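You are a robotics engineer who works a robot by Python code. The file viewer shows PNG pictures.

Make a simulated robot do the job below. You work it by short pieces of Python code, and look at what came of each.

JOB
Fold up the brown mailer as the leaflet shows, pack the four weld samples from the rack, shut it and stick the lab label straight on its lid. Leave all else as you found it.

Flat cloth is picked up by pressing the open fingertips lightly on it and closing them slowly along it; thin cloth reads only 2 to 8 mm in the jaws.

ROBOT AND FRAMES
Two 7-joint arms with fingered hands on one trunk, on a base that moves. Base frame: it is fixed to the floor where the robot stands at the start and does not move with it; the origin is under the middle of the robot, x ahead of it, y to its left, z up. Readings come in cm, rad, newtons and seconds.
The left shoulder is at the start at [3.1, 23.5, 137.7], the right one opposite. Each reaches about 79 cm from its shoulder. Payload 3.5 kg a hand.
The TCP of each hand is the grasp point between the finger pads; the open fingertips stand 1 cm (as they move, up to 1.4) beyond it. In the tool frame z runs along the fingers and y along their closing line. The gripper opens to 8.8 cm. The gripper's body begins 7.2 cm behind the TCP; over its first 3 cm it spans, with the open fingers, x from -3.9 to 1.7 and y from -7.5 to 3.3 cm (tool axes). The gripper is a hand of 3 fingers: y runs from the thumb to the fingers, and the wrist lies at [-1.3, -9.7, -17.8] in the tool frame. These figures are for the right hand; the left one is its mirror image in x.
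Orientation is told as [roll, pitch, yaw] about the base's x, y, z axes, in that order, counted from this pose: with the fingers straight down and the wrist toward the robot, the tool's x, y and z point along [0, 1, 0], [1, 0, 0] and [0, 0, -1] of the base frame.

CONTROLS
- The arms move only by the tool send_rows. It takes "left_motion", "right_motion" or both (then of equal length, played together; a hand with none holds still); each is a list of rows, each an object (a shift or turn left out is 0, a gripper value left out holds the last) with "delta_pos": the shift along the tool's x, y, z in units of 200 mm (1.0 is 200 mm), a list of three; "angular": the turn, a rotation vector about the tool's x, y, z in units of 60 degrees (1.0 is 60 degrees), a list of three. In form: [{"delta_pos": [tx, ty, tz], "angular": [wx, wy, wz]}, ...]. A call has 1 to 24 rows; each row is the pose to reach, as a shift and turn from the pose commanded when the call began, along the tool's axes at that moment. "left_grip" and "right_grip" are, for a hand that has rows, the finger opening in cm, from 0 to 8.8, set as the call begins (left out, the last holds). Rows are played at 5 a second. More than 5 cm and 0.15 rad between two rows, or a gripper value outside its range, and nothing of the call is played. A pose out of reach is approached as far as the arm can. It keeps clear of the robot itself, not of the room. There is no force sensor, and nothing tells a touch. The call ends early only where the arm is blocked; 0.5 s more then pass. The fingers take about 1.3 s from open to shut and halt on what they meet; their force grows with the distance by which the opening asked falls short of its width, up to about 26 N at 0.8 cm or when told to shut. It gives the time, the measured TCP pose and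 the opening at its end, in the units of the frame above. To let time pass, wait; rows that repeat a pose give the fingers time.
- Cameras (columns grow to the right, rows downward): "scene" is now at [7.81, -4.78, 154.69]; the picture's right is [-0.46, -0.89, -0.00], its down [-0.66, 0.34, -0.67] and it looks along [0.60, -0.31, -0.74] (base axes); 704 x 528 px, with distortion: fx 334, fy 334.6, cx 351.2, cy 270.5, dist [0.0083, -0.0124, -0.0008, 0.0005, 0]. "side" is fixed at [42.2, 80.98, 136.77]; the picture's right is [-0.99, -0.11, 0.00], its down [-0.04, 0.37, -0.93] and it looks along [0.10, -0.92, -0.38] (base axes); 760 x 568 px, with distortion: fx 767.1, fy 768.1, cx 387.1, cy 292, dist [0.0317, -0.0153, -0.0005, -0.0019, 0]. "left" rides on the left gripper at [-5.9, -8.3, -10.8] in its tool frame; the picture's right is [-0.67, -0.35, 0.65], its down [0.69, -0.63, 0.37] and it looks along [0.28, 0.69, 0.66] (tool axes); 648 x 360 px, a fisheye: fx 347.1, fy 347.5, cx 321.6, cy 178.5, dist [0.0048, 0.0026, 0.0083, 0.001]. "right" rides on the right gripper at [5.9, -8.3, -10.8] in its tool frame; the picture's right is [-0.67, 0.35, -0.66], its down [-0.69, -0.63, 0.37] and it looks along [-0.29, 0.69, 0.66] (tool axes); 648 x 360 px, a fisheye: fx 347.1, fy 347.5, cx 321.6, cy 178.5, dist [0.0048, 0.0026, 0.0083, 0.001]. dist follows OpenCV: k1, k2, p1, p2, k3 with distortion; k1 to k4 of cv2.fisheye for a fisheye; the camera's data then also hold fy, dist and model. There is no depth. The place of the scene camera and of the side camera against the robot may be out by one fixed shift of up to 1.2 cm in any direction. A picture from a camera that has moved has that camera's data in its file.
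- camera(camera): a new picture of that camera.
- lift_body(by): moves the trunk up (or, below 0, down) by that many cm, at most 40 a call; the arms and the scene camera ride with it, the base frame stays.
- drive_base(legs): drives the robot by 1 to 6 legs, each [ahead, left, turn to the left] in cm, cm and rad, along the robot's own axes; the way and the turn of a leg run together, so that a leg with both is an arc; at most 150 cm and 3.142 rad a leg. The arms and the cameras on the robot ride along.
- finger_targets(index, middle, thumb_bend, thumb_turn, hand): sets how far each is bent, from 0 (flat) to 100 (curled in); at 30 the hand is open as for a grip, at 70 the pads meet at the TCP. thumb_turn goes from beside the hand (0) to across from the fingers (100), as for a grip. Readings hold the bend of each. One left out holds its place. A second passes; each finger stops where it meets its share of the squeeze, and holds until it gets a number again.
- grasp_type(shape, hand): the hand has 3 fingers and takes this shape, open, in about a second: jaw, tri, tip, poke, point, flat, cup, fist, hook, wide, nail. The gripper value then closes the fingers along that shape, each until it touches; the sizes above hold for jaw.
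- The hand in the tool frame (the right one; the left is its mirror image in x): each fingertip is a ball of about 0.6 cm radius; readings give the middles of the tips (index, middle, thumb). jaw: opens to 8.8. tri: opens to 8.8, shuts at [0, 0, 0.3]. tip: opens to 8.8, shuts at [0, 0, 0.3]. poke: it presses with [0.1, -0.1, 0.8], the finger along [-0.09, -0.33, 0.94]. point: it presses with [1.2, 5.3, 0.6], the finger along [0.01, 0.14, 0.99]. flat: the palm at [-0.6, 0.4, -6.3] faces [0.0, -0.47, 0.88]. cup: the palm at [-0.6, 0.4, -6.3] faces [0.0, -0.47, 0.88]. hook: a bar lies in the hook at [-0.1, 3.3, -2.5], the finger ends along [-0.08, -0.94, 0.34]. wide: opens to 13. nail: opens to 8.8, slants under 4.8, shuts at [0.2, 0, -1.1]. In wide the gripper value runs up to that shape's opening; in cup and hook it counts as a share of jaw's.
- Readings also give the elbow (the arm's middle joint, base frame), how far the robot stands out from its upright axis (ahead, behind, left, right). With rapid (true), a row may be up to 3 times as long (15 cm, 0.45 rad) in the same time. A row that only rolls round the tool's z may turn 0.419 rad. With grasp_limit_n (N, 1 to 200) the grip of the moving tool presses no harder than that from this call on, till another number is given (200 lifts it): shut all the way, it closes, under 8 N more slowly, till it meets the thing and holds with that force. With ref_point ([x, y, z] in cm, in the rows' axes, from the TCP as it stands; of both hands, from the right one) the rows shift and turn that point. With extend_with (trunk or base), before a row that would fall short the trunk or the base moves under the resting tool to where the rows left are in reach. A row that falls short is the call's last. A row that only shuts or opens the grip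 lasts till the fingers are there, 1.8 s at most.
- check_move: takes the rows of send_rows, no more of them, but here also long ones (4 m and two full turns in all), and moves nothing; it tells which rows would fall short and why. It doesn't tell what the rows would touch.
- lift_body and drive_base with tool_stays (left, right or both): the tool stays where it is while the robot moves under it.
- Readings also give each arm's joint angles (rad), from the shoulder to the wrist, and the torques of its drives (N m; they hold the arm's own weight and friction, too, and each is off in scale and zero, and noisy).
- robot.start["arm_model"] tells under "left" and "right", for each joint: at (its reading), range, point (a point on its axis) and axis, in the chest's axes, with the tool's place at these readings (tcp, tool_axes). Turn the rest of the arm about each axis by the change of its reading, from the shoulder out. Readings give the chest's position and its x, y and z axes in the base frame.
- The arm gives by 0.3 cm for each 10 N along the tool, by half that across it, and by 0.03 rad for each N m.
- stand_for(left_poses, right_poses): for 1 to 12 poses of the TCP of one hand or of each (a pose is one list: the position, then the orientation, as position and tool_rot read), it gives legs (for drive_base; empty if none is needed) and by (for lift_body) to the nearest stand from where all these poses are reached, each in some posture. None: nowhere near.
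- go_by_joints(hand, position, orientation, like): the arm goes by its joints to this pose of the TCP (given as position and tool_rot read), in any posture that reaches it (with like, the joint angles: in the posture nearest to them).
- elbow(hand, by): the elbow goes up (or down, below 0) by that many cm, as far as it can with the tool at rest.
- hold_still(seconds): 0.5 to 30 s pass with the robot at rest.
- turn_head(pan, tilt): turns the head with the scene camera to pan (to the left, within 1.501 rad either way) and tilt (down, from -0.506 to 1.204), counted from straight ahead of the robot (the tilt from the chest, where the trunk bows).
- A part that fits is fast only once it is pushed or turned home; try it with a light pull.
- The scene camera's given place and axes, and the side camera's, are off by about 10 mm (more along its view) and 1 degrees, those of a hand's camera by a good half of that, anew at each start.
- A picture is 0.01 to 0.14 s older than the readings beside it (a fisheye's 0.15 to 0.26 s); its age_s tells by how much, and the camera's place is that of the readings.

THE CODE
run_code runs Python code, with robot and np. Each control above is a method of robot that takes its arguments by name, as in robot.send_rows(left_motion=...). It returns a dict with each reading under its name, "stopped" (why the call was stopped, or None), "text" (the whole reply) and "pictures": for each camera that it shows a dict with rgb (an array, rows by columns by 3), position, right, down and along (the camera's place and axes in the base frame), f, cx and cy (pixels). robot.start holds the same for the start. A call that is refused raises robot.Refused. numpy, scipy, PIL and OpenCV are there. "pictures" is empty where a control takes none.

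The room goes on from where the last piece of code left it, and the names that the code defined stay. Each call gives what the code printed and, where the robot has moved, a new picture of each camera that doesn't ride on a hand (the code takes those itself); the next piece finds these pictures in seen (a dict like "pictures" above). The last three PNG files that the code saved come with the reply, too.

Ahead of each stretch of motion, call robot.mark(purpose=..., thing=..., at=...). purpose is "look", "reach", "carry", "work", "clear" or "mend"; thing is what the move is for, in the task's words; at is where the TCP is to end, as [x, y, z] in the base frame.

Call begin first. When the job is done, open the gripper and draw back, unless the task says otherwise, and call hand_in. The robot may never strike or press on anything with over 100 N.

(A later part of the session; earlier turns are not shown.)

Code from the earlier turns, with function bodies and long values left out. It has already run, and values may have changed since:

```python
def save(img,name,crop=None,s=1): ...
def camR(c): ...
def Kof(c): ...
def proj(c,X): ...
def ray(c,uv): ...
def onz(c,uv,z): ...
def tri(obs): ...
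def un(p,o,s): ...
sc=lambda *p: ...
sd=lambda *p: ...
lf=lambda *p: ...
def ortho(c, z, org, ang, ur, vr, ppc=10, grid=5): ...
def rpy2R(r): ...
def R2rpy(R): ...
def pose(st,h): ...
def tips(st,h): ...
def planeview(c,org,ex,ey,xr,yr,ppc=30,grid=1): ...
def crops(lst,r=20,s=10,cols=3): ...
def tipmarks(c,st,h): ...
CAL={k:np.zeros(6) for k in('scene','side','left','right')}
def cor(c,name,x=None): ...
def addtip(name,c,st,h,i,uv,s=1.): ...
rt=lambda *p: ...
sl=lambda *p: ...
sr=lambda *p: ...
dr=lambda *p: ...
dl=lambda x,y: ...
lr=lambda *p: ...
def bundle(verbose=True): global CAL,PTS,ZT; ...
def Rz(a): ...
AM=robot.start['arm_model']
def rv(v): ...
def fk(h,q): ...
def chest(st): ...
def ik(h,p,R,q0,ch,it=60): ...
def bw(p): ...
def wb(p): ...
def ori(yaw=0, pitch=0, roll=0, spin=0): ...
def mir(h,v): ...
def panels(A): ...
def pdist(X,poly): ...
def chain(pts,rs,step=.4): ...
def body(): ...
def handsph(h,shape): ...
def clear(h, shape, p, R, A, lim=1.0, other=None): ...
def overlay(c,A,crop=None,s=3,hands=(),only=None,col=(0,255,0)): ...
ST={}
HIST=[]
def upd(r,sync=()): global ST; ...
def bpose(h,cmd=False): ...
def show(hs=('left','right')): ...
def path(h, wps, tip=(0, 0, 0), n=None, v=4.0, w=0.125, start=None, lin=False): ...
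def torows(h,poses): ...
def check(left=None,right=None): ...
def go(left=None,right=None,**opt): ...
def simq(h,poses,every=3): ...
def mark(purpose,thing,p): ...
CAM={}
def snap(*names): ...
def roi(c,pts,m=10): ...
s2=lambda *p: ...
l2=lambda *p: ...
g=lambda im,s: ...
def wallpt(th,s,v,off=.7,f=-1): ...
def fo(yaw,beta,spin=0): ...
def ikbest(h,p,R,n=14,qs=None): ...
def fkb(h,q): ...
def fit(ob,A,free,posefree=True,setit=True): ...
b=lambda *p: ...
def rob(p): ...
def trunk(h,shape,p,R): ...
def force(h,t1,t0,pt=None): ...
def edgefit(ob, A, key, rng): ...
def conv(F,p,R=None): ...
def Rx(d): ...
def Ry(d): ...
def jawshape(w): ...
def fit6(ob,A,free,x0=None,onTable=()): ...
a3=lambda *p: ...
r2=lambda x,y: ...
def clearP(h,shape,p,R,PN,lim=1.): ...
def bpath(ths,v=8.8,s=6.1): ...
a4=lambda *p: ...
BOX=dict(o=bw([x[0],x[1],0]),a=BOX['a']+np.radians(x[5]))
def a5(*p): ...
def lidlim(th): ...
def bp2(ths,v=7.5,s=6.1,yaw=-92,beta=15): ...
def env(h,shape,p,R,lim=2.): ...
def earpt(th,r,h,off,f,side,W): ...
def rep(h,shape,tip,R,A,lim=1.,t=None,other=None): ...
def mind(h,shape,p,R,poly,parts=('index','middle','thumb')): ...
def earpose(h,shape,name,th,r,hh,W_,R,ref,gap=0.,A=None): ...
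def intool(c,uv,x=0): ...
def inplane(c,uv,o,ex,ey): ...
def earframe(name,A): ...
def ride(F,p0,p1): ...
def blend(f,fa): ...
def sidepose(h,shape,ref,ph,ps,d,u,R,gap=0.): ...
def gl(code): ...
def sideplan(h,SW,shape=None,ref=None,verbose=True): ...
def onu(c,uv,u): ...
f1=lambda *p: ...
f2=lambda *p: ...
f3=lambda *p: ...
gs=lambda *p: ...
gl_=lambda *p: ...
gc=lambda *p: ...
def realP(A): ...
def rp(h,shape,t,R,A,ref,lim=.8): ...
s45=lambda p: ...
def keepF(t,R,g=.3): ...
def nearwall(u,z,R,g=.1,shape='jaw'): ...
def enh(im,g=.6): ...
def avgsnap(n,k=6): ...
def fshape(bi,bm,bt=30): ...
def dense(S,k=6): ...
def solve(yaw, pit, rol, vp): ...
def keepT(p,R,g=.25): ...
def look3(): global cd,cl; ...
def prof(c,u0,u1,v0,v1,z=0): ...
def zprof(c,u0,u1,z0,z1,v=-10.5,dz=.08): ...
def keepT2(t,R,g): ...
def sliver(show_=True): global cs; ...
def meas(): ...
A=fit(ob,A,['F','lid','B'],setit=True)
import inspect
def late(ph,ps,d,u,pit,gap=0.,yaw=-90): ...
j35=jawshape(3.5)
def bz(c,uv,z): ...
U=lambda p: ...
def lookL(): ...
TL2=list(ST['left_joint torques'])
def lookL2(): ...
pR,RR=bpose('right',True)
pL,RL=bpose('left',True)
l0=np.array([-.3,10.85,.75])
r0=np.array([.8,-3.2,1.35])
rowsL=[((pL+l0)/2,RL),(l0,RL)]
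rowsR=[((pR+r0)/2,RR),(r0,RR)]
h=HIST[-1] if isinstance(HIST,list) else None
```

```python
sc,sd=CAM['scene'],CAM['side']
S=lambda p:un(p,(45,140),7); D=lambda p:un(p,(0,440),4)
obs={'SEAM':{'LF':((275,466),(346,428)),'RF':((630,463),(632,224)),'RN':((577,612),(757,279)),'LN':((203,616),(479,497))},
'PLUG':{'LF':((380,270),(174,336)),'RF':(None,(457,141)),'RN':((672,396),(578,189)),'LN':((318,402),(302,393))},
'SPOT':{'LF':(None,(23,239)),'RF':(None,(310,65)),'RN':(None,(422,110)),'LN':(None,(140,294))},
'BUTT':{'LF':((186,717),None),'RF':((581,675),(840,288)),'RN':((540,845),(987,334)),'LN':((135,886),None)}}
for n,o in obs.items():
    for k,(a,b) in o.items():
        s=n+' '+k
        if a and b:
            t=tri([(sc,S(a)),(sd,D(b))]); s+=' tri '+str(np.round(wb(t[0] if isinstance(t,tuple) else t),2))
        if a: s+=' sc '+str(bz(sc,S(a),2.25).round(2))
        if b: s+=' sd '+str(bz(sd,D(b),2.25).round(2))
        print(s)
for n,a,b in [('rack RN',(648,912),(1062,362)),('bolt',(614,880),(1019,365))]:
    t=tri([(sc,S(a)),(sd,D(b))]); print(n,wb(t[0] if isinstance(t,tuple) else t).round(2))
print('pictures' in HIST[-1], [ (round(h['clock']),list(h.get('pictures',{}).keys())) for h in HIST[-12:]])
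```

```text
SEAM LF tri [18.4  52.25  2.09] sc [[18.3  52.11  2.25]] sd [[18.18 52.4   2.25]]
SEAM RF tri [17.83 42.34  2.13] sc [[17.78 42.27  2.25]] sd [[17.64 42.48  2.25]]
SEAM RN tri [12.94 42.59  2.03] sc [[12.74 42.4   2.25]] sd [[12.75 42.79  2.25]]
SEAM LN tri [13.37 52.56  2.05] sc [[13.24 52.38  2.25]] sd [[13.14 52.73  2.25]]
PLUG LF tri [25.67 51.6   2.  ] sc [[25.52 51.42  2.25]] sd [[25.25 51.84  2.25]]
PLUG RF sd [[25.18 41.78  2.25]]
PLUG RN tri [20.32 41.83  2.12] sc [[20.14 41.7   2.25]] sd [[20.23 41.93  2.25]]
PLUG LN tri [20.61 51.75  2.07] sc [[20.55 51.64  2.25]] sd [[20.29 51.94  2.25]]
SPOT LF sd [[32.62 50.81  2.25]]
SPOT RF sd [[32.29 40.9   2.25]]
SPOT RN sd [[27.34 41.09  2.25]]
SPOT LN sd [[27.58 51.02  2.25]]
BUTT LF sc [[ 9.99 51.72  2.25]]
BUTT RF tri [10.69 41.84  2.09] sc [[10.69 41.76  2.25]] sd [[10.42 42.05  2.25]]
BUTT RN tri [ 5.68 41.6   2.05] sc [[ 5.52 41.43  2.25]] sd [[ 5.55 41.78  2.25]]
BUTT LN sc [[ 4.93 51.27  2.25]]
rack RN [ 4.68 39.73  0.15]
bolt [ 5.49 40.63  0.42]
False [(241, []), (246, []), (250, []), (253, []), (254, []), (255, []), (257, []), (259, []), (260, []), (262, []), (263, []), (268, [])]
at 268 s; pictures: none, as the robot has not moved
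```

```python
import types
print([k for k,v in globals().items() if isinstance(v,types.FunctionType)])
P0=panels({**A,'B':90,'lid':0})
print(P0.keys())
for k in P0:
    if k not in ('base','F','B') and not k[0] in 'eoir': print(k,np.round(P0[k],2).tolist())
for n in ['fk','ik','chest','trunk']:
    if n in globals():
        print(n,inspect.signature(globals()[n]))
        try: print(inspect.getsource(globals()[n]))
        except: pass
for j in robot.start['arm_model']['left']['joints'] if 'joints' in robot.start['arm_model']['left'] else [robot.start['arm_model']['left']]: print(j)
print({k:ST[k] for k in ST if not k.startswith(('left','right','text','pict'))})
```

```text
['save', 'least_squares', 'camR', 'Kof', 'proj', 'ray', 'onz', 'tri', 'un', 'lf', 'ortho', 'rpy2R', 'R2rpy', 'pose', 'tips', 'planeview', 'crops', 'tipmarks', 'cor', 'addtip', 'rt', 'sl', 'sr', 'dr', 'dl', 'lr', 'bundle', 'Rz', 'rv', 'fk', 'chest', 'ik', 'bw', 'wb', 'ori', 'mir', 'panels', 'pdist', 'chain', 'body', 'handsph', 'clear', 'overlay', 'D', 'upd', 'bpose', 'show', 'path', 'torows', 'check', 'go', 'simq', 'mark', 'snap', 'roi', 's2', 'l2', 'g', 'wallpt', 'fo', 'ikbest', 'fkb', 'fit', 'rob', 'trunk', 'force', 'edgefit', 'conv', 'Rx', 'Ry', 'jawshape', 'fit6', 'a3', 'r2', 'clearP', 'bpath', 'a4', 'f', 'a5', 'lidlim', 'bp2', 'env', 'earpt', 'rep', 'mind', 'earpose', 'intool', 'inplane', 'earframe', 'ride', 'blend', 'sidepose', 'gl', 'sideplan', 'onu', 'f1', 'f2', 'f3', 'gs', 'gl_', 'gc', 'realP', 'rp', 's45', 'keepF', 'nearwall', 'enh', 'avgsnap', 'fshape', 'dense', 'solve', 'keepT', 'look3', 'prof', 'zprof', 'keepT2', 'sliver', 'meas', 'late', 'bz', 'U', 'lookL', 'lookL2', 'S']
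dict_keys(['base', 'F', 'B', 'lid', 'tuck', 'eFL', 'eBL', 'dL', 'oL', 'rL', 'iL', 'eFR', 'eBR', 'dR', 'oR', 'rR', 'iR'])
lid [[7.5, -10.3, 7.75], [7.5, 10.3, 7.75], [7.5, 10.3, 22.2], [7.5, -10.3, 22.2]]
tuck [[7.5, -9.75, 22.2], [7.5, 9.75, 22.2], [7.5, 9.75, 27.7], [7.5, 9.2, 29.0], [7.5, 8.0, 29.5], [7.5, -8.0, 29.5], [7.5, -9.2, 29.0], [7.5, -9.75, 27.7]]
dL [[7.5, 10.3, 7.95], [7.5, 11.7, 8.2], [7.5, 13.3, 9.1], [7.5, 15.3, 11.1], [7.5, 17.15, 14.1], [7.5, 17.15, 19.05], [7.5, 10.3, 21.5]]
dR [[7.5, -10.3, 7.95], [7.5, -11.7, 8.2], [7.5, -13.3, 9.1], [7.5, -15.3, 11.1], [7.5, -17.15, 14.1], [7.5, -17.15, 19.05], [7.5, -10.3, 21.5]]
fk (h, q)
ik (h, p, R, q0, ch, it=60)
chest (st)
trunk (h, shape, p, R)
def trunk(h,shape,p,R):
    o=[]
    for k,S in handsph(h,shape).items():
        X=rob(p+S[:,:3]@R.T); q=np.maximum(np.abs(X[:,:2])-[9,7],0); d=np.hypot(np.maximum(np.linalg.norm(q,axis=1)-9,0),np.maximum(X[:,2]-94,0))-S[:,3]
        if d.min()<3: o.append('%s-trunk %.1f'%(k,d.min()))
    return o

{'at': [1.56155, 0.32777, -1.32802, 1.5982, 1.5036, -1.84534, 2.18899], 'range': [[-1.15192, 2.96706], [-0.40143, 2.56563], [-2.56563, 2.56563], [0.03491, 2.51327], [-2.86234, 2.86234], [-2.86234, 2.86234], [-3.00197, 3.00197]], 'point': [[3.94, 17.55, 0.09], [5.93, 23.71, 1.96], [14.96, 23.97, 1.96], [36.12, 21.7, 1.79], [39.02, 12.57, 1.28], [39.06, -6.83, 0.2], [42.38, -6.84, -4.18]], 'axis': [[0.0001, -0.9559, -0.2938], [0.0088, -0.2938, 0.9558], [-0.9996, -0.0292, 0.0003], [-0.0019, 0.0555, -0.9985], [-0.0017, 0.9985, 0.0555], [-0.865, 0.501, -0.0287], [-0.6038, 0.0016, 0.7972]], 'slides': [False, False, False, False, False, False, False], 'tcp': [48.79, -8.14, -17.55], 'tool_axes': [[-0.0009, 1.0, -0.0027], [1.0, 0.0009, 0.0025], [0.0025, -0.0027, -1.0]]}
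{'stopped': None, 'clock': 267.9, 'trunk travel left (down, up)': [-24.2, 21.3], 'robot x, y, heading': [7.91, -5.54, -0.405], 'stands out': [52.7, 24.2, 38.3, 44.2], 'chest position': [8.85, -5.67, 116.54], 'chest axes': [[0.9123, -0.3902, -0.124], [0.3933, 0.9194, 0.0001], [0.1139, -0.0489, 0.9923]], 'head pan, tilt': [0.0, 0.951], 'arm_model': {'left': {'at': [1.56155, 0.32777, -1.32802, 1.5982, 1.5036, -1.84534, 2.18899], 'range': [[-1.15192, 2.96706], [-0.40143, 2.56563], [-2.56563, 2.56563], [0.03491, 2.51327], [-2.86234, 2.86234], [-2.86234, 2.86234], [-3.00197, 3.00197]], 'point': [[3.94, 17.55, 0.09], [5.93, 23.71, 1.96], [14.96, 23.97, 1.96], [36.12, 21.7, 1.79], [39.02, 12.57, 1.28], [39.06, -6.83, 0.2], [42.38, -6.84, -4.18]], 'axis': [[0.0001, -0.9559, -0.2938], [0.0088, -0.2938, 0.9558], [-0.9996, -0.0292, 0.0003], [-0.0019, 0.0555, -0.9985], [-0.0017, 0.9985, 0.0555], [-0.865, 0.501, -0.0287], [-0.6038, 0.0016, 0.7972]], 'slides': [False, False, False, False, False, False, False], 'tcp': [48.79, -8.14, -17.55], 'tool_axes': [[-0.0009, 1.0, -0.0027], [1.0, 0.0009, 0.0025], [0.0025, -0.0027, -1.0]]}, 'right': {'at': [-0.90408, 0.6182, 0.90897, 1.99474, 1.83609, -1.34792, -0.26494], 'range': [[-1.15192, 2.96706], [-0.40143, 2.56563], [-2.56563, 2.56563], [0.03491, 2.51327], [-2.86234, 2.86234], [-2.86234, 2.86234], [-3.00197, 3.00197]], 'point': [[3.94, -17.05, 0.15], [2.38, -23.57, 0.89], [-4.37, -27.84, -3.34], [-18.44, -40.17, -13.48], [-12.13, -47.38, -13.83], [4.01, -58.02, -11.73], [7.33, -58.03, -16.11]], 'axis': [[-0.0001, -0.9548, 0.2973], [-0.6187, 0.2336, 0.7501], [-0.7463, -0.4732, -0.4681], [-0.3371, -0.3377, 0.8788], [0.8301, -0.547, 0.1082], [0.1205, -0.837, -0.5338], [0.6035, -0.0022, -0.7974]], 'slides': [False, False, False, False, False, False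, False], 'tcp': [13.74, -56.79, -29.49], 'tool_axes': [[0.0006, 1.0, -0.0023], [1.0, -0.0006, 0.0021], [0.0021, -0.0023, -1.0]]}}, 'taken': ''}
at 268 s; pictures: none, as the robot has not moved
```

```python
PL={'BUTT':(7.9,46.65,3.5),'SEAM':(15.63,47.43,-2.9),'PLUG':(23.0,46.7,-1.7),'SPOT':(30.2,45.8,-1.6)}
PLW={k:(bw(np.array([u,v,2.05])).ravel(),BOX['a']+np.radians(y)) for k,(u,v,y) in PL.items()}
pR,RR=bpose('right',True); pL,RL=bpose('left',True)
wL=[(pL+[0,0,2.],RL,.7),(pL+[0,.3,8.5],RL,3.),(np.array([3.,21,12.5]),ori(-66,-2,0),4.5),(np.array([.5,36,12]),ori(-25,0,0),4.5),(np.array([-.1,46.65,8.]),ori(3.5,0,0),4.)]
rowsL=path('left',wL)
wR=[(pR+[0,0,3.],RR,1.2),(pR+[-.5,-1,9.],RR,2.5),(np.array([2.,-13,14]),ori(80,-10,0),3.),(np.array([-2.,-22,15]),ori(80,-22,0),2.)]
rowsR=path('right',wR,n=len(rowsL))
PN={k:v+[6,0,0] for k,v in realP({**A,'B':86.7}).items()}
j6=jawshape(6)
for (p,R),(p2,R2) in zip(rowsL,rowsR): print(p.round(1),clearP('left',j6,p,R,PN,.8),env('left',j6,p,R,2),p2.round(1),clearP('right',j35,p2,R2,PN,1.))
c=check(rowsL,rowsR)
```

```text
[ 5.7 10.8  1. ] ['palm-oL 0.1', 'palm-rL -0.1', 'palm-iL -0.1', 'index-base 0.4', 'middle-base 0.3'] [] [ 6.8 -3.2  1.9] ['middle-base 1.0']
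[ 5.7 10.8  1.7] ['palm-oL 0.7', 'palm-rL 0.5', 'palm-iL 0.5'] [] [ 6.8 -3.2  2.7] []
[ 5.7 10.8  2.7] [] [] [ 6.8 -3.2  3.7] []
[ 5.7 10.9  5.4] [] [] [ 6.8 -3.2  5. ] []
[ 5.7 11.1  8.7] [] [] [ 6.7 -3.4  6.8] []
[ 5.5 12.  10.3] [] [] [ 6.5 -3.7  8.8] []
[ 4.6 14.9 11.5] [] [] [ 6.3 -4.2 10.3] []
[ 3.6 18.5 12.3] [] [] [ 5.8 -5.2 11.4] []
[ 2.9 21.5 12.5] [] [] [ 4.9 -6.9 12.3] []
[ 2.4 24.1 12.5] [] [] [ 3.9 -9.1 13. ] []
[ 1.9 26.6 12.4] [] [] [  2.8 -11.3  13.6] []
[ 1.4 29.1 12.4] [] [] [  2. -13.  14.] []
[ 1.  31.5 12.3] [] [] [  1.3 -14.5  14.2] []
[ 0.7 34.  12.1] [] [] [  0.6 -16.   14.5] []
[ 0.5 36.5 12. ] [] [] [  0.  -17.3  14.6] []
[ 0.3 39.  11.4] [] [] [ -0.6 -18.6  14.8] []
[ 0.1 41.5 10.5] [] [] [ -1.1 -19.8  14.9] []
[-0.  44.1  9.3] [] [] [ -1.6 -21.   15. ] []
[-0.1 46.6  8. ] [] [] [ -2. -22.  15.] []
check n=19: every row is in reach
left fingertips at the last pose, as now bent (base frame): [[61.6, 19.7, 88.2], [62.4, 21.0, 88.2], [59.8, 20.8, 88.2]]
right fingertips at the last pose, as now bent (base frame): [[35.2, -40.7, 96.0], [36.4, -41.4, 96.0], [33.4, -44.7, 94.3]]
at 268 s; pictures: scene, side
```

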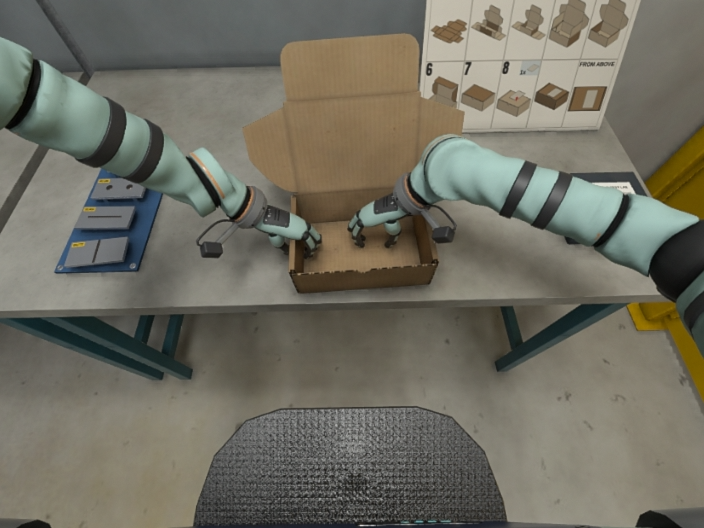

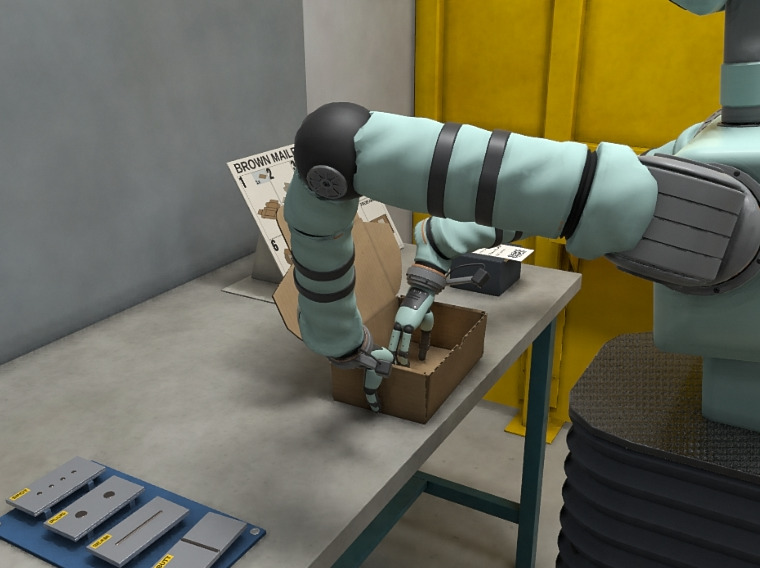

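```python
mark('reach','weld sample BUTT',[7.9,46.65,8])
r=go(rowsL,rowsR,left_grip=6.,grasp_limit_n=18); show()
snap('scene','side'); save(enh(CAM['scene']['rgb'],.75),'a.png',(270,170,460,310),5.5); save(enh(CAM['side']['rgb'],.75),'b.png',(310,270,510,440),5)
```

```text
left wide tcp [-0.31 46.73  8.1 ] err [-0.21  0.08  0.1 ] 0.006 w 5.92 bend [42.0, 42.0, 44.0, 99.0]
   tips [[3.34, 46.46, 7.65], [3.23, 47.93, 7.69], [-4.05, 46.44, 7.87]] tool [[-0.49, 3.63, 0.45], [0.98, 3.61, 0.4], [-0.06, -3.75, 0.23]] 
   q [-0.168, 0.908, 0.358, 2.142, -2.751, 1.522, 3.014] elbow [-37.67  52.03  18.4 ]
right jaw tcp [ -1.88 -22.    15.03] err [ 0.12 -0.    0.03] 0.002 w 3.51 bend [54.0, 54.0, 53.0, 100.0]
   tips [[-2.02, -19.69, 15.66], [-0.53, -20.0, 15.58], [-2.27, -24.08, 14.02]] tool [[0.54, 2.33, 0.26], [-0.98, 2.26, 0.31], [0.02, -2.34, 0.15]] 
   q [0.374, 1.388, -0.374, 1.977, 2.585, -1.103, -0.906] elbow [-29.53 -49.83  30.28]
at 274 s; pictures: scene, side, a.png, b.png
```

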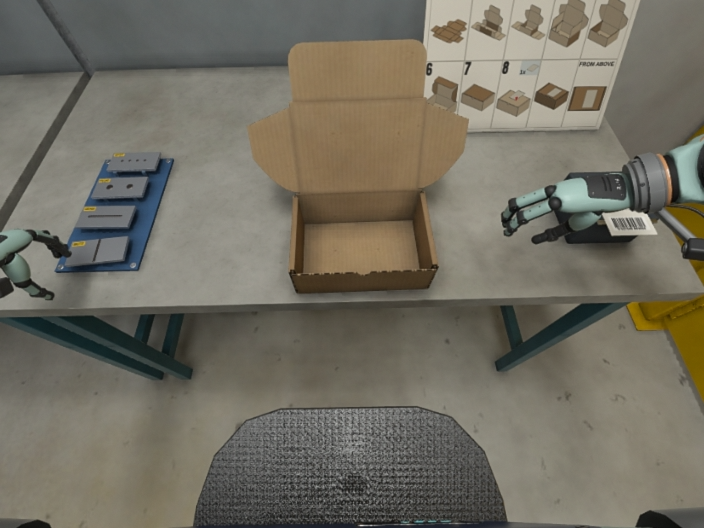

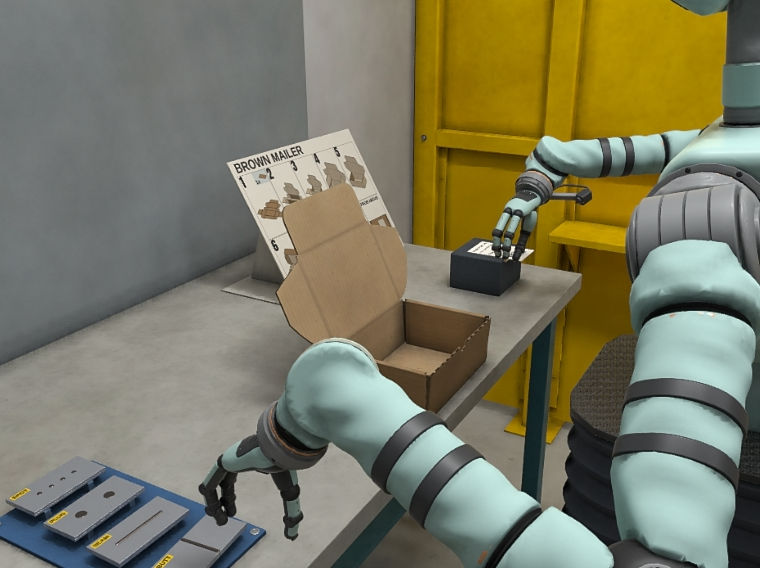

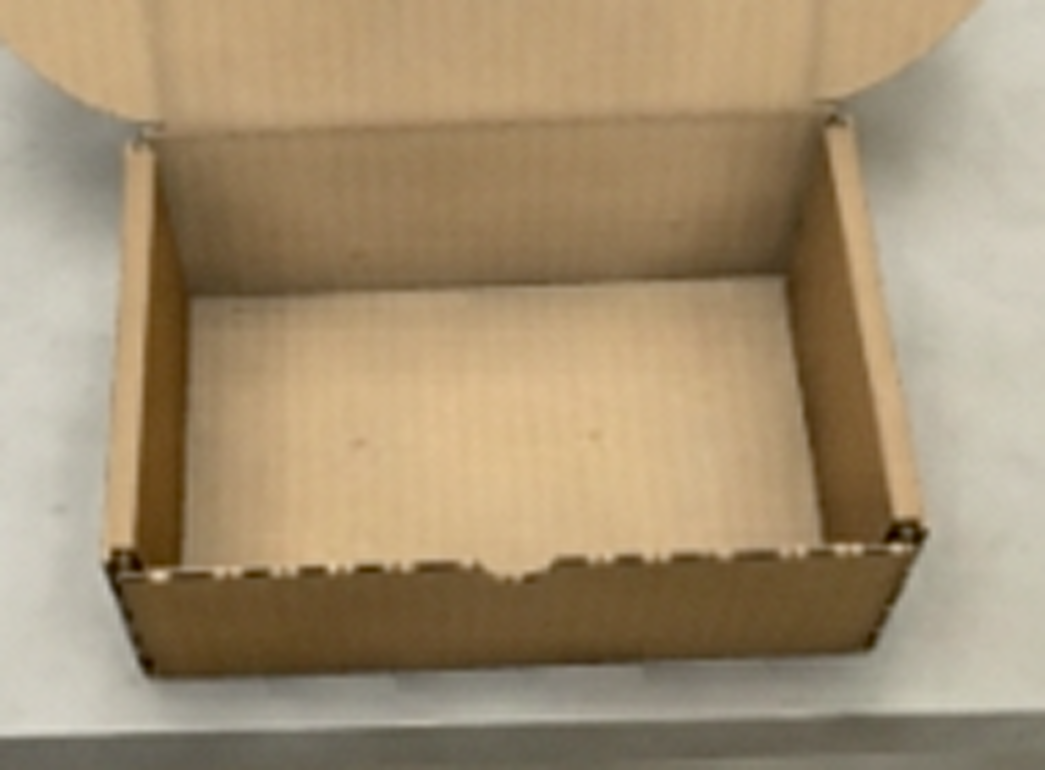

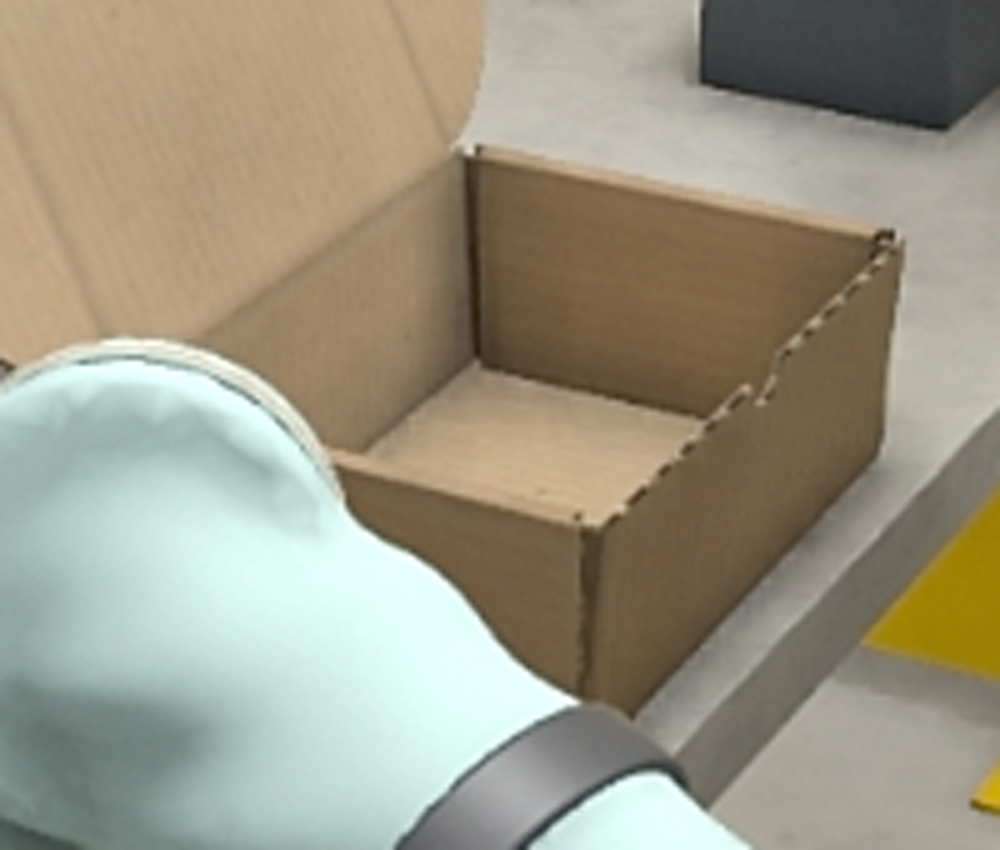

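```python
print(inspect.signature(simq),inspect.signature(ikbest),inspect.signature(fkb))
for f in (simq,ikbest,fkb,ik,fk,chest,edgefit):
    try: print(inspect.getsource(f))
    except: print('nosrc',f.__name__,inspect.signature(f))
avgsnap('scene',4); avgsnap('side',4)
BOX_OLD=dict(BOX); BOX['o']=BOX['o']+Rz(BOX['a'])@np.array([5.9,-.2,0])
A.update(B=86.7,F=86.6)
save(overlay(CAM['scene'],A,(235,25,485,305),3.8),'a.png'); save(overlay(CAM['side'],A,(260,170,510,430),3.8),'b.png')
print(np.round(P0['F'],2),np.round(P0['base'],2))
```

```text
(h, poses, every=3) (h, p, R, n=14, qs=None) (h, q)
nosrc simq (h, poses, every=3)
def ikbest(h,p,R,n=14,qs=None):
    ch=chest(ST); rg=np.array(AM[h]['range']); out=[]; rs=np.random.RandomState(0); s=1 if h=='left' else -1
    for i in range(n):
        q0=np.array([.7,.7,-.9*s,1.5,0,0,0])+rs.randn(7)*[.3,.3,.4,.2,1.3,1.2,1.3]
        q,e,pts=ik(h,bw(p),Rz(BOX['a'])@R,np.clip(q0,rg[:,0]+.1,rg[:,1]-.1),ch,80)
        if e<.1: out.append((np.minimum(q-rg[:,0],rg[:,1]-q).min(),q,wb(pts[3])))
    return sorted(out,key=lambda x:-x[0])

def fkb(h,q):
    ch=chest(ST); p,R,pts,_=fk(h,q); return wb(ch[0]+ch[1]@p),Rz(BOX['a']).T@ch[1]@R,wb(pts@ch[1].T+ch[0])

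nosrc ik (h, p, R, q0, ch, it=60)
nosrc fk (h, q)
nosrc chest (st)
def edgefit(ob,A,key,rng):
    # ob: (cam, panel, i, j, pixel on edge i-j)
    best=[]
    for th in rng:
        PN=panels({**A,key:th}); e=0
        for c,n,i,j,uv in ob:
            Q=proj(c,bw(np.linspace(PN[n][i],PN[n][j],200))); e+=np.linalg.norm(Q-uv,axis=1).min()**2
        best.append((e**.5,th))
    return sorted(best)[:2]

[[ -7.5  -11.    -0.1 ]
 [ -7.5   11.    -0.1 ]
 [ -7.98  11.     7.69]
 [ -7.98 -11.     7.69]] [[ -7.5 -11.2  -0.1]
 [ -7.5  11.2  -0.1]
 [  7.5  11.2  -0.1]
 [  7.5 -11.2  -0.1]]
at 274 s; pictures: a.png, b.png
```

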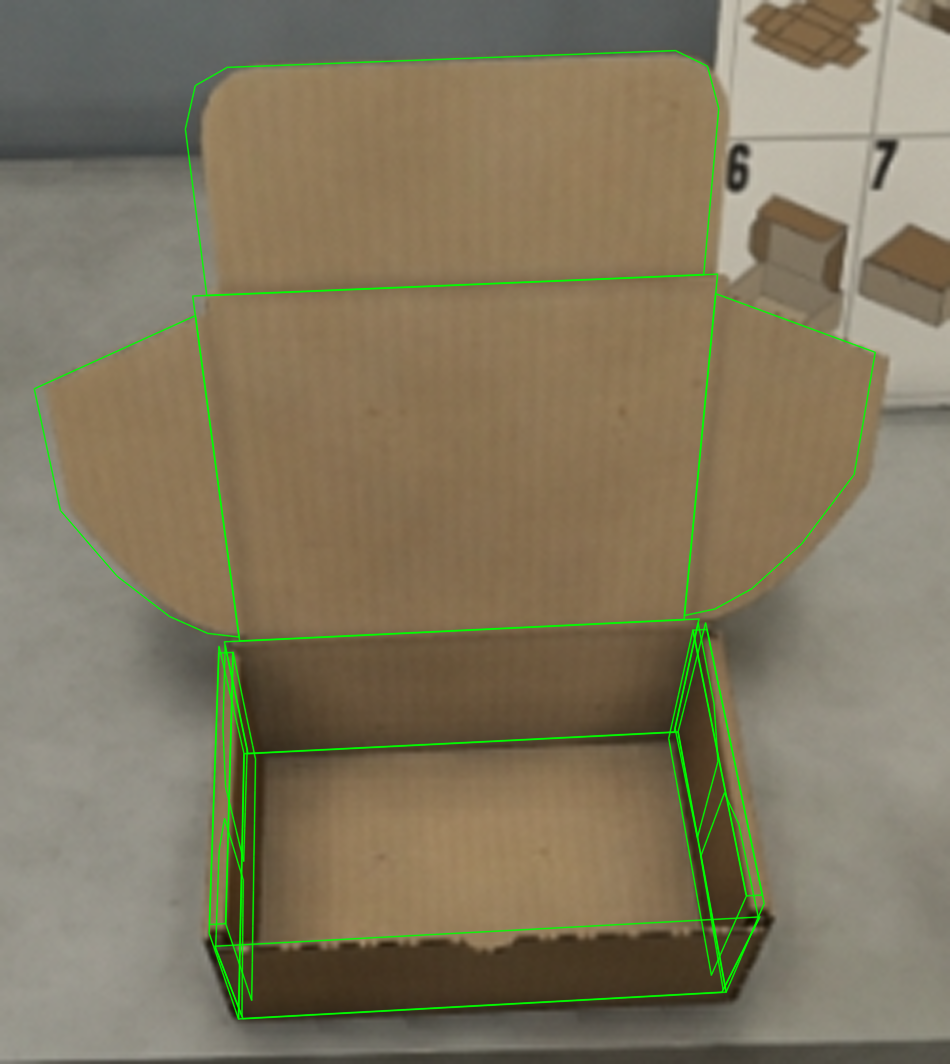

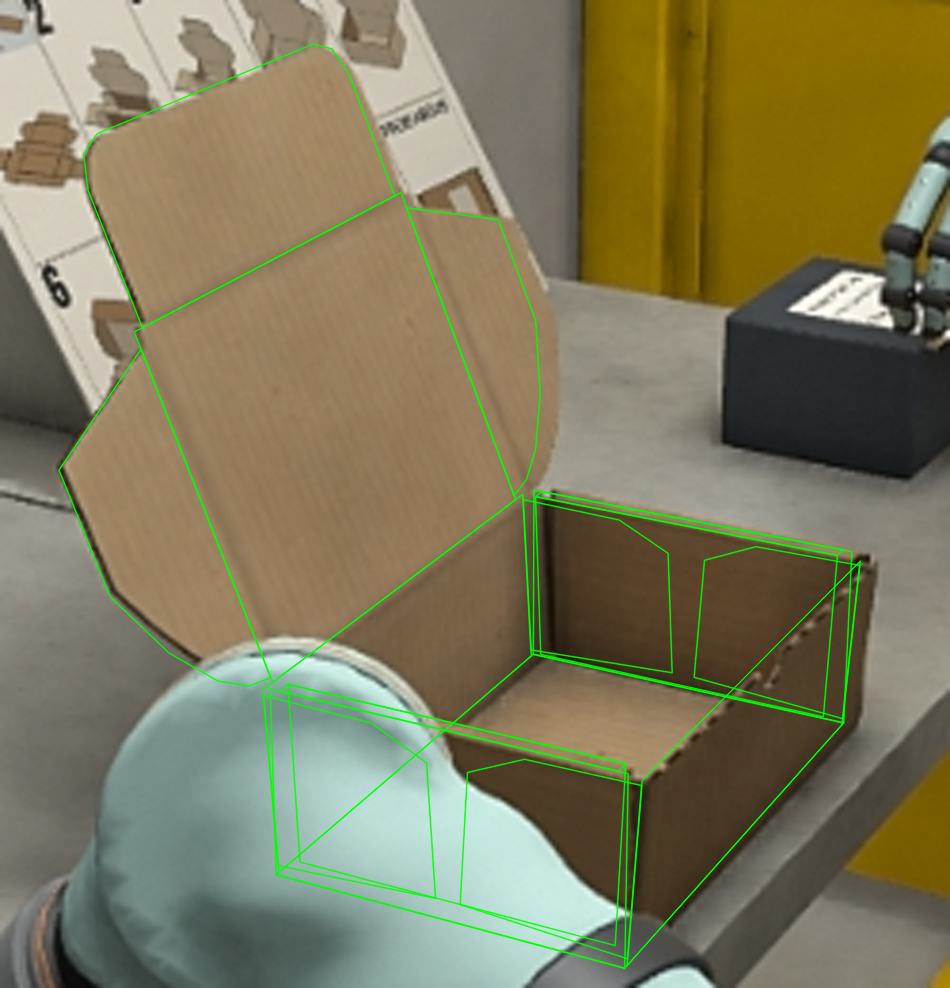

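```python
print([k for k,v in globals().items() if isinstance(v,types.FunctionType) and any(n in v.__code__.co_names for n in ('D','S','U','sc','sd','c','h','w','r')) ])
sc_,sd_c=CAM['scene'],CAM['side']
a_=lambda p:un(p,(235,25),3.8); b_=lambda p:un(p,(260,170),3.8)
ob=[(sc_,'F',0,a_((732,1000))),(sc_,'F',1,a_((244,1018))),(sc_,'F',2,a_((217,948))),(sc_,'F',3,a_((767,924))),(sc_,'lid',2,a_((205,297))),(sc_,'lid',3,a_((729,276))),(sc_,'dL',5,a_((47,389))),(sc_,'dR',5,a_((889,358))),
(sd_c,'F',0,b_((858,722))),(sd_c,'F',2,b_((643,780))),(sd_c,'F',3,b_((875,567))),(sd_c,'dL',5,b_((61,470))),(sd_c,'dR',5,b_((512,219))),(sd_c,'lid',2,b_((138,331)))]
A=fit(ob,A,['F','B','lid']); print(BOX)
def plate(k):
    p,a=PLW[k]; return wb(p).ravel(),np.degrees(a-BOX['a'])
for k in PLW: print(k,plate(k))
def track(h,poses,q=None,dch=(0,0,0),pr=True):
    ch=chest(ST); ch=(ch[0]+Rz(BOX['a'])@np.array(dch,float),ch[1]); q=np.array(ST[h+'_joint angles']) if q is None else q; rg=np.array(AM[h]['range']); o=[]
    for p,R in poses:
        q,e,pts=ik(h,bw(p),Rz(BOX['a'])@R,q,ch,80); o.append((q,e))
        if pr: print(np.round(p,1),np.round(q,2),'e %.2f'%e,'margin %.2f'%np.minimum(q-rg[:,0],rg[:,1]-q).min(),'elb',wb(pts[3]).round(0))
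    return o
seq=[]
for k in PLW:
    p,y=plate(k); seq+=[(p+[0,0,-.1],ori(y,0,0)),(np.array([0,24,12.]),ori(0,0,0)),(np.array([0,0,11.]),ori(0,0,0)),(np.array([0,0,1.]),ori(0,0,0)),(np.array([0,24,12.]),ori(0,0,0))]
o=track('left',seq,dch=(8,0,0))
```

```text
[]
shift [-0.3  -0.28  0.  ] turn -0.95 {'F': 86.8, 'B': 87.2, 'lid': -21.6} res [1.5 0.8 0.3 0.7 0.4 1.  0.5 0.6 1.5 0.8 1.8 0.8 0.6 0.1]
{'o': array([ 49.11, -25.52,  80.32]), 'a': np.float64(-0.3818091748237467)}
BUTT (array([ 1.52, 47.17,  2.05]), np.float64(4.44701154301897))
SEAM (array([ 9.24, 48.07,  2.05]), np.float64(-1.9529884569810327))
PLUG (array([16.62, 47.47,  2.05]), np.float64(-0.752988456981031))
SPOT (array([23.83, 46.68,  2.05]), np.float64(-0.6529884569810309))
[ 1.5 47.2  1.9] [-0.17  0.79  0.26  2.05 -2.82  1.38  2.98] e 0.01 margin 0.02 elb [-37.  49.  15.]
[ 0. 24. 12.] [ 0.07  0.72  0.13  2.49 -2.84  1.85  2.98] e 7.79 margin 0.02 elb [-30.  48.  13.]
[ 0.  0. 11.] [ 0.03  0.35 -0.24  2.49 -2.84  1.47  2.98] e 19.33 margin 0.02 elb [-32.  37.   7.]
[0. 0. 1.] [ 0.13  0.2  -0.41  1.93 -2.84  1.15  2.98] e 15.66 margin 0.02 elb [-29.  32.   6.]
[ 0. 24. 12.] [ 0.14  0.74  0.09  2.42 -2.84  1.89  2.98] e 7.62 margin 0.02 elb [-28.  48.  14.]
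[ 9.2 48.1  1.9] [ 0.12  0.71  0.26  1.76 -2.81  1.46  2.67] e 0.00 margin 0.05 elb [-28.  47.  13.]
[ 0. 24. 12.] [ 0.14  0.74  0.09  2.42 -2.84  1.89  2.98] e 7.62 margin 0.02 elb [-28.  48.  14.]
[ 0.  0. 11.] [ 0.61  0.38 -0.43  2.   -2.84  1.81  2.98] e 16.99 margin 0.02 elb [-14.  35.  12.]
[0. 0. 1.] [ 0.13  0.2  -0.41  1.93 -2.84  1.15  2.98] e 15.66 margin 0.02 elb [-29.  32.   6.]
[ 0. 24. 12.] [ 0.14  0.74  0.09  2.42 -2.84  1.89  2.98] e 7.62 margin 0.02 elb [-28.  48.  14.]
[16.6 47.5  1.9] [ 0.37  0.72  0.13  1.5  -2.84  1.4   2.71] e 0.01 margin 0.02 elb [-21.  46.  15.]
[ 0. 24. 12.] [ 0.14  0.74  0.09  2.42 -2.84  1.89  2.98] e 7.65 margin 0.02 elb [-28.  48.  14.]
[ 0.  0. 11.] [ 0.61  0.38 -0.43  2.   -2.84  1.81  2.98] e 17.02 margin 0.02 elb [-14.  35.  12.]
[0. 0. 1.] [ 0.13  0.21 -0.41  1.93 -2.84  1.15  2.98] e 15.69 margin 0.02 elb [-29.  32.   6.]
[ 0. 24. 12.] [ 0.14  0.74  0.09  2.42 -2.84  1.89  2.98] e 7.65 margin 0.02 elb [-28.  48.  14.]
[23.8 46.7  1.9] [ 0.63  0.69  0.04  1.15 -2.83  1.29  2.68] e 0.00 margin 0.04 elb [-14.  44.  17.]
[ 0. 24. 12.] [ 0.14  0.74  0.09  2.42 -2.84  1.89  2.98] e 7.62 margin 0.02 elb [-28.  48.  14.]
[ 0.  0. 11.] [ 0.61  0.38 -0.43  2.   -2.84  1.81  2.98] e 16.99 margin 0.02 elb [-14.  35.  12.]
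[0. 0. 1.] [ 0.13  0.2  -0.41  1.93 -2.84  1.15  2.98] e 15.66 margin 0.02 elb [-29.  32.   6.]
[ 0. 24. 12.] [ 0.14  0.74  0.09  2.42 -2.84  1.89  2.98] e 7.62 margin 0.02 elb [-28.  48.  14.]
at 274 s; pictures: none, as the robot has not moved
```

```python
q0=np.array(ST['left_joint angles']); qf=q0+[0,0,0,0,np.pi,-2*q0[5],-np.pi]
pE=np.array([-6.4,47.2,10.]); RE=ori(4.4,0,0)
qE=track('left',[(pE,RE)],q=qf+[.4,0,-.5,0,0,.3,0])[0][0]
for s in np.linspace(0,1,9):
    p,R,pts=fkb('left',q0+(qE-q0)*s); Sx=handsph('left',j6); zmin={k:round(float((p+v[:,:3]@R.T)[:,2].min()-v[:,3].max()),1) for k,v in Sx.items()}
    print(round(s,2),np.round(p,1),min(zmin.values()))
o=track('left',seq,q=qE,dch=(8,0,0))
```

```text
[-6.4 47.2 10. ] [ 0.    0.64  0.51  2.17  1.35 -1.92  0.71] e 0.00 margin 0.34 elb [-40.  47.  12.]
0.0 [-6.6 47.3  8.1] 6.5
0.12 [-2.5 40.4 13.4] 10.5
0.25 [ 0.4 37.  22.1] 17.9
0.38 [ 1.9 39.5 30.8] 21.3
0.5 [ 2.7 46.6 34.5] 21.5
0.62 [ 2.9 53.5 31.1] 21.7
0.75 [ 2.  55.7 22.9] 18.9
0.88 [-1.2 52.5 14.7] 11.9
1.0 [-6.4 47.2 10. ] 8.4
[ 1.5 47.2  1.9] [-0.04  0.43  0.48  2.06  1.1  -1.69  0.42] e 0.00 margin 0.46 elb [-34.  41.   9.]
[ 0. 24. 12.] [ 0.27  0.01  0.    2.49  1.1  -2.71  1.21] e 0.95 margin 0.02 elb [-25.  27.   6.]
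[ 0.  0. 11.] [ 0.45 -0.23 -0.7   2.08  0.55 -2.57  1.63] e 0.00 margin 0.17 elb [-22.  18.   9.]
[0. 0. 1.] [ 0.46  0.05 -0.89  1.94  0.48 -2.18  1.73] e 0.00 margin 0.45 elb [-21.  25.   8.]
[ 0. 24. 12.] [ 0.27  0.    0.    2.49  1.09 -2.71  1.21] e 0.95 margin 0.02 elb [-25.  27.   6.]
[ 9.2 48.1  1.9] [ 0.2   0.5   0.43  1.77  1.11 -1.65  0.26] e 0.02 margin 0.75 elb [-26.  42.  10.]
[ 0. 24. 12.] [ 0.27  0.    0.    2.49  1.1  -2.71  1.21] e 0.95 margin 0.02 elb [-25.  27.   6.]
[ 0.  0. 11.] [ 0.45 -0.23 -0.7   2.08  0.55 -2.57  1.63] e 0.00 margin 0.17 elb [-22.  18.   9.]
[0. 0. 1.] [ 0.46  0.05 -0.89  1.94  0.48 -2.18  1.73] e 0.00 margin 0.45 elb [-21.  25.   8.]
[ 0. 24. 12.] [ 0.27  0.    0.    2.49  1.09 -2.71  1.21] e 0.95 margin 0.02 elb [-25.  27.   6.]
[16.6 47.5  1.9] [ 0.41  0.54  0.33  1.5   1.01 -1.55  0.25] e 0.00 margin 0.94 elb [-20.  42.  12.]
[ 0. 24. 12.] [ 0.27  0.    0.    2.49  1.09 -2.71  1.21] e 0.95 margin 0.02 elb [-25.  27.   6.]
[ 0.  0. 11.] [ 0.45 -0.23 -0.7   2.08  0.55 -2.57  1.63] e 0.00 margin 0.17 elb [-22.  18.   9.]
[0. 0. 1.] [ 0.46  0.05 -0.89  1.94  0.48 -2.18  1.73] e 0.00 margin 0.45 elb [-21.  25.   8.]
[ 0. 24. 12.] [ 0.27  0.    0.    2.49  1.09 -2.71  1.21] e 0.95 margin 0.02 elb [-25.  27.   6.]
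[23.8 46.7  1.9] [ 0.65  0.57  0.22  1.15  0.93 -1.38  0.18] e 0.00 margin 0.97 elb [-14.  41.  16.]
[ 0. 24. 12.] [ 0.27  0.    0.    2.49  1.09 -2.71  1.21] e 0.95 margin 0.02 elb [-25.  27.   6.]
[ 0.  0. 11.] [ 0.45 -0.23 -0.7   2.08  0.55 -2.57  1.63] e 0.00 margin 0.17 elb [-22.  18.   9.]
[0. 0. 1.] [ 0.46  0.05 -0.89  1.94  0.48 -2.18  1.73] e 0.00 margin 0.45 elb [-21.  25.   8.]
[ 0. 24. 12.] [ 0.27  0.    0.    2.49  1.09 -2.71  1.21] e 0.95 margin 0.02 elb [-25.  27.   6.]
at 274 s; pictures: none, as the robot has not moved
```

```python
Rw=Rz(BOX['a'])@bpose('left')[1]; print(R2rpy(Rw),ST['left_tool_rot'])
pE=np.array([-4.5,47.2,11.])
qE=track('left',[(pE,RE)],q=np.array([.3,.9,-.2,2.1,.6,-1.5,0]))[0][0]
mark('reach','weld sample BUTT',[1.5,47.2,11])
try:
    r=robot.go_by_joints(hand='left',position=[float(x) for x in np.ravel(bw(pE))],orientation=[float(x) for x in R2rpy(Rz(BOX['a'])@RE)],like=[float(x) for x in qE]); upd(r,sync=('left',)); print(r['stopped']); show(('left',))
except robot.Refused as e: print('refused',e)
```

```text
[-0.01  0.   -0.3 ] [-0.006, 0.0, -0.304]
[-4.5 47.2 11. ] [ 0.05  0.72  0.46  2.12  1.36 -1.89  0.76] e 0.01 margin 0.39 elb [-39.  48.  14.]
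None
left wide tcp [-4.59 47.28 11.04] err [0. 0. 0.] 0.000 w 5.92 bend [42.0, 42.0, 44.0, 99.0]
   tips [[-0.94, 47.07, 10.59], [-1.07, 48.54, 10.64], [-8.33, 46.92, 10.81]] tool [[-0.49, 3.63, 0.45], [0.98, 3.61, 0.4], [-0.06, -3.75, 0.23]] 
   q [0.019, 0.775, 0.435, 2.115, 1.361, -1.824, 0.768] elbow [-39.58  49.01  15.14]
at 278 s; pictures: scene, side
```

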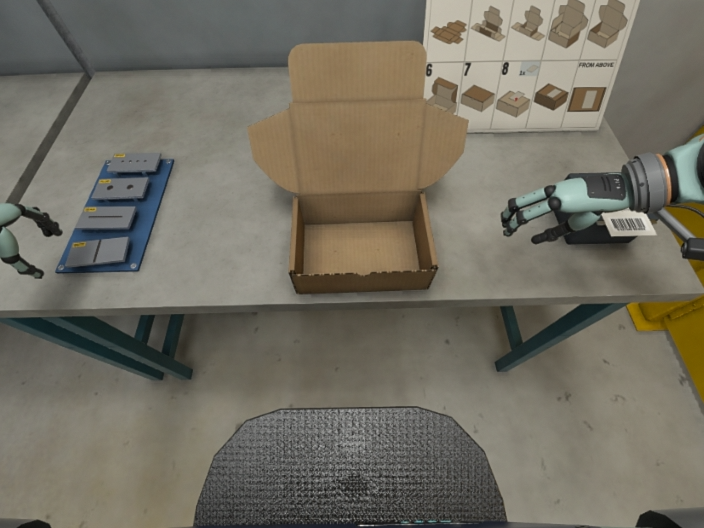

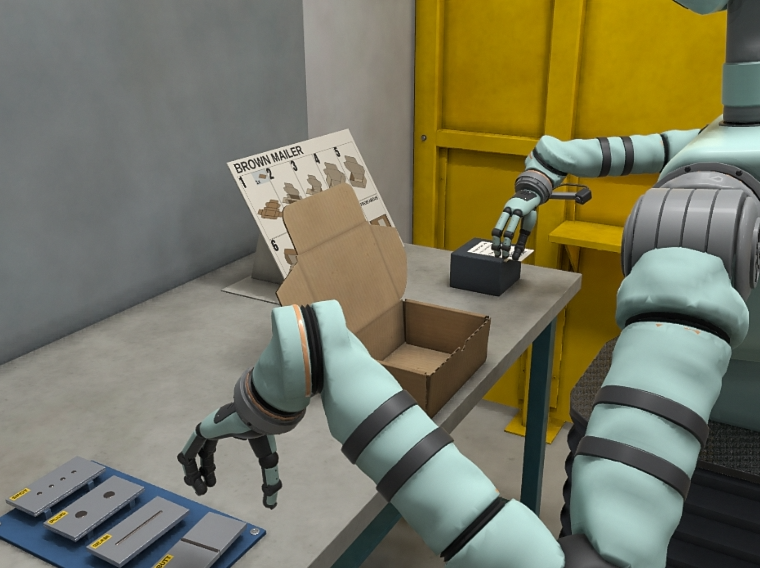

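```python
avgsnap('scene',4); SC_pre=CAM['scene']
r=robot.drive_base(legs=[[6.5,0,0]]); upd(r,sync=('left','right')); print(r['stopped'],r['robot x, y, heading']); show()
avgsnap('scene',3); avgsnap('left',4); avgsnap('side',2)
import cv2
def plpoly(p,y,z=None):
    R=Rz(np.radians(y)); c=np.array(p,float); 
    if z is not None: c[2]=z
    return np.array([c+R@np.array([a*2.5,b*5,0]) for a,b in ((1,1),(1,-1),(-1,-1),(-1,1))])
def drawp(c,polys,crop,s,g=.8,col=(0,255,0)):
    x0,y0,x1,y1=crop; im=cv2.resize(np.ascontiguousarray(enh(c['rgb'],g)[y0:y1,x0:x1]).astype(np.uint8),None,fx=s,fy=s,interpolation=cv2.INTER_CUBIC)
    for P in polys:
        for i in range(len(P)):
            Q=proj(c,bw(np.linspace(P[i],P[(i+1)%len(P)],12))); Q=(Q+.5-[x0,y0])*s-.5
            cv2.polylines(im,[np.round(Q*8).astype(np.int32)],False,col,1,cv2.LINE_AA,3)
    return im
PP=[plpoly(*plate(k)) for k in PLW]
save(drawp(CAM['left'],PP,(180,0,648,360),2.3),'a.png'); save(drawp(SC_pre,PP,(45,140,190,285),6),'b.png'); save(overlay(CAM['scene'],A,(215,35,505,345),3.2),'c.png')
```

```text
None [13.62, -8.01, -0.405]
left wide tcp [ 2.06 46.96 11.03] err [0. 0. 0.] 0.000 w 5.92 bend [42.0, 42.0, 44.0, 99.0]
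   tips [[5.72, 46.77, 10.58], [5.58, 48.23, 10.63], [-1.67, 46.6, 10.8]] tool [[-0.49, 3.63, 0.45], [0.98, 3.61, 0.4], [-0.06, -3.75, 0.23]] 
   q [0.017, 0.775, 0.436, 2.117, 1.361, -1.824, 0.77] elbow [-33.02  48.8   14.99]
right jaw tcp [ -0.59 -21.76  15.15] err [0. 0. 0.] 0.000 w 3.51 bend [54.0, 54.0, 53.0, 100.0]
   tips [[-0.77, -19.45, 15.77], [0.73, -19.73, 15.7], [-0.95, -23.85, 14.14]] tool [[0.54, 2.33, 0.26], [-0.98, 2.26, 0.31], [0.02, -2.34, 0.15]] 
   q [0.372, 1.388, -0.374, 1.977, 2.583, -1.101, -0.906] elbow [-27.68 -50.16  30.19]
at 280 s; pictures: scene, side, a.png, b.png, c.png
```

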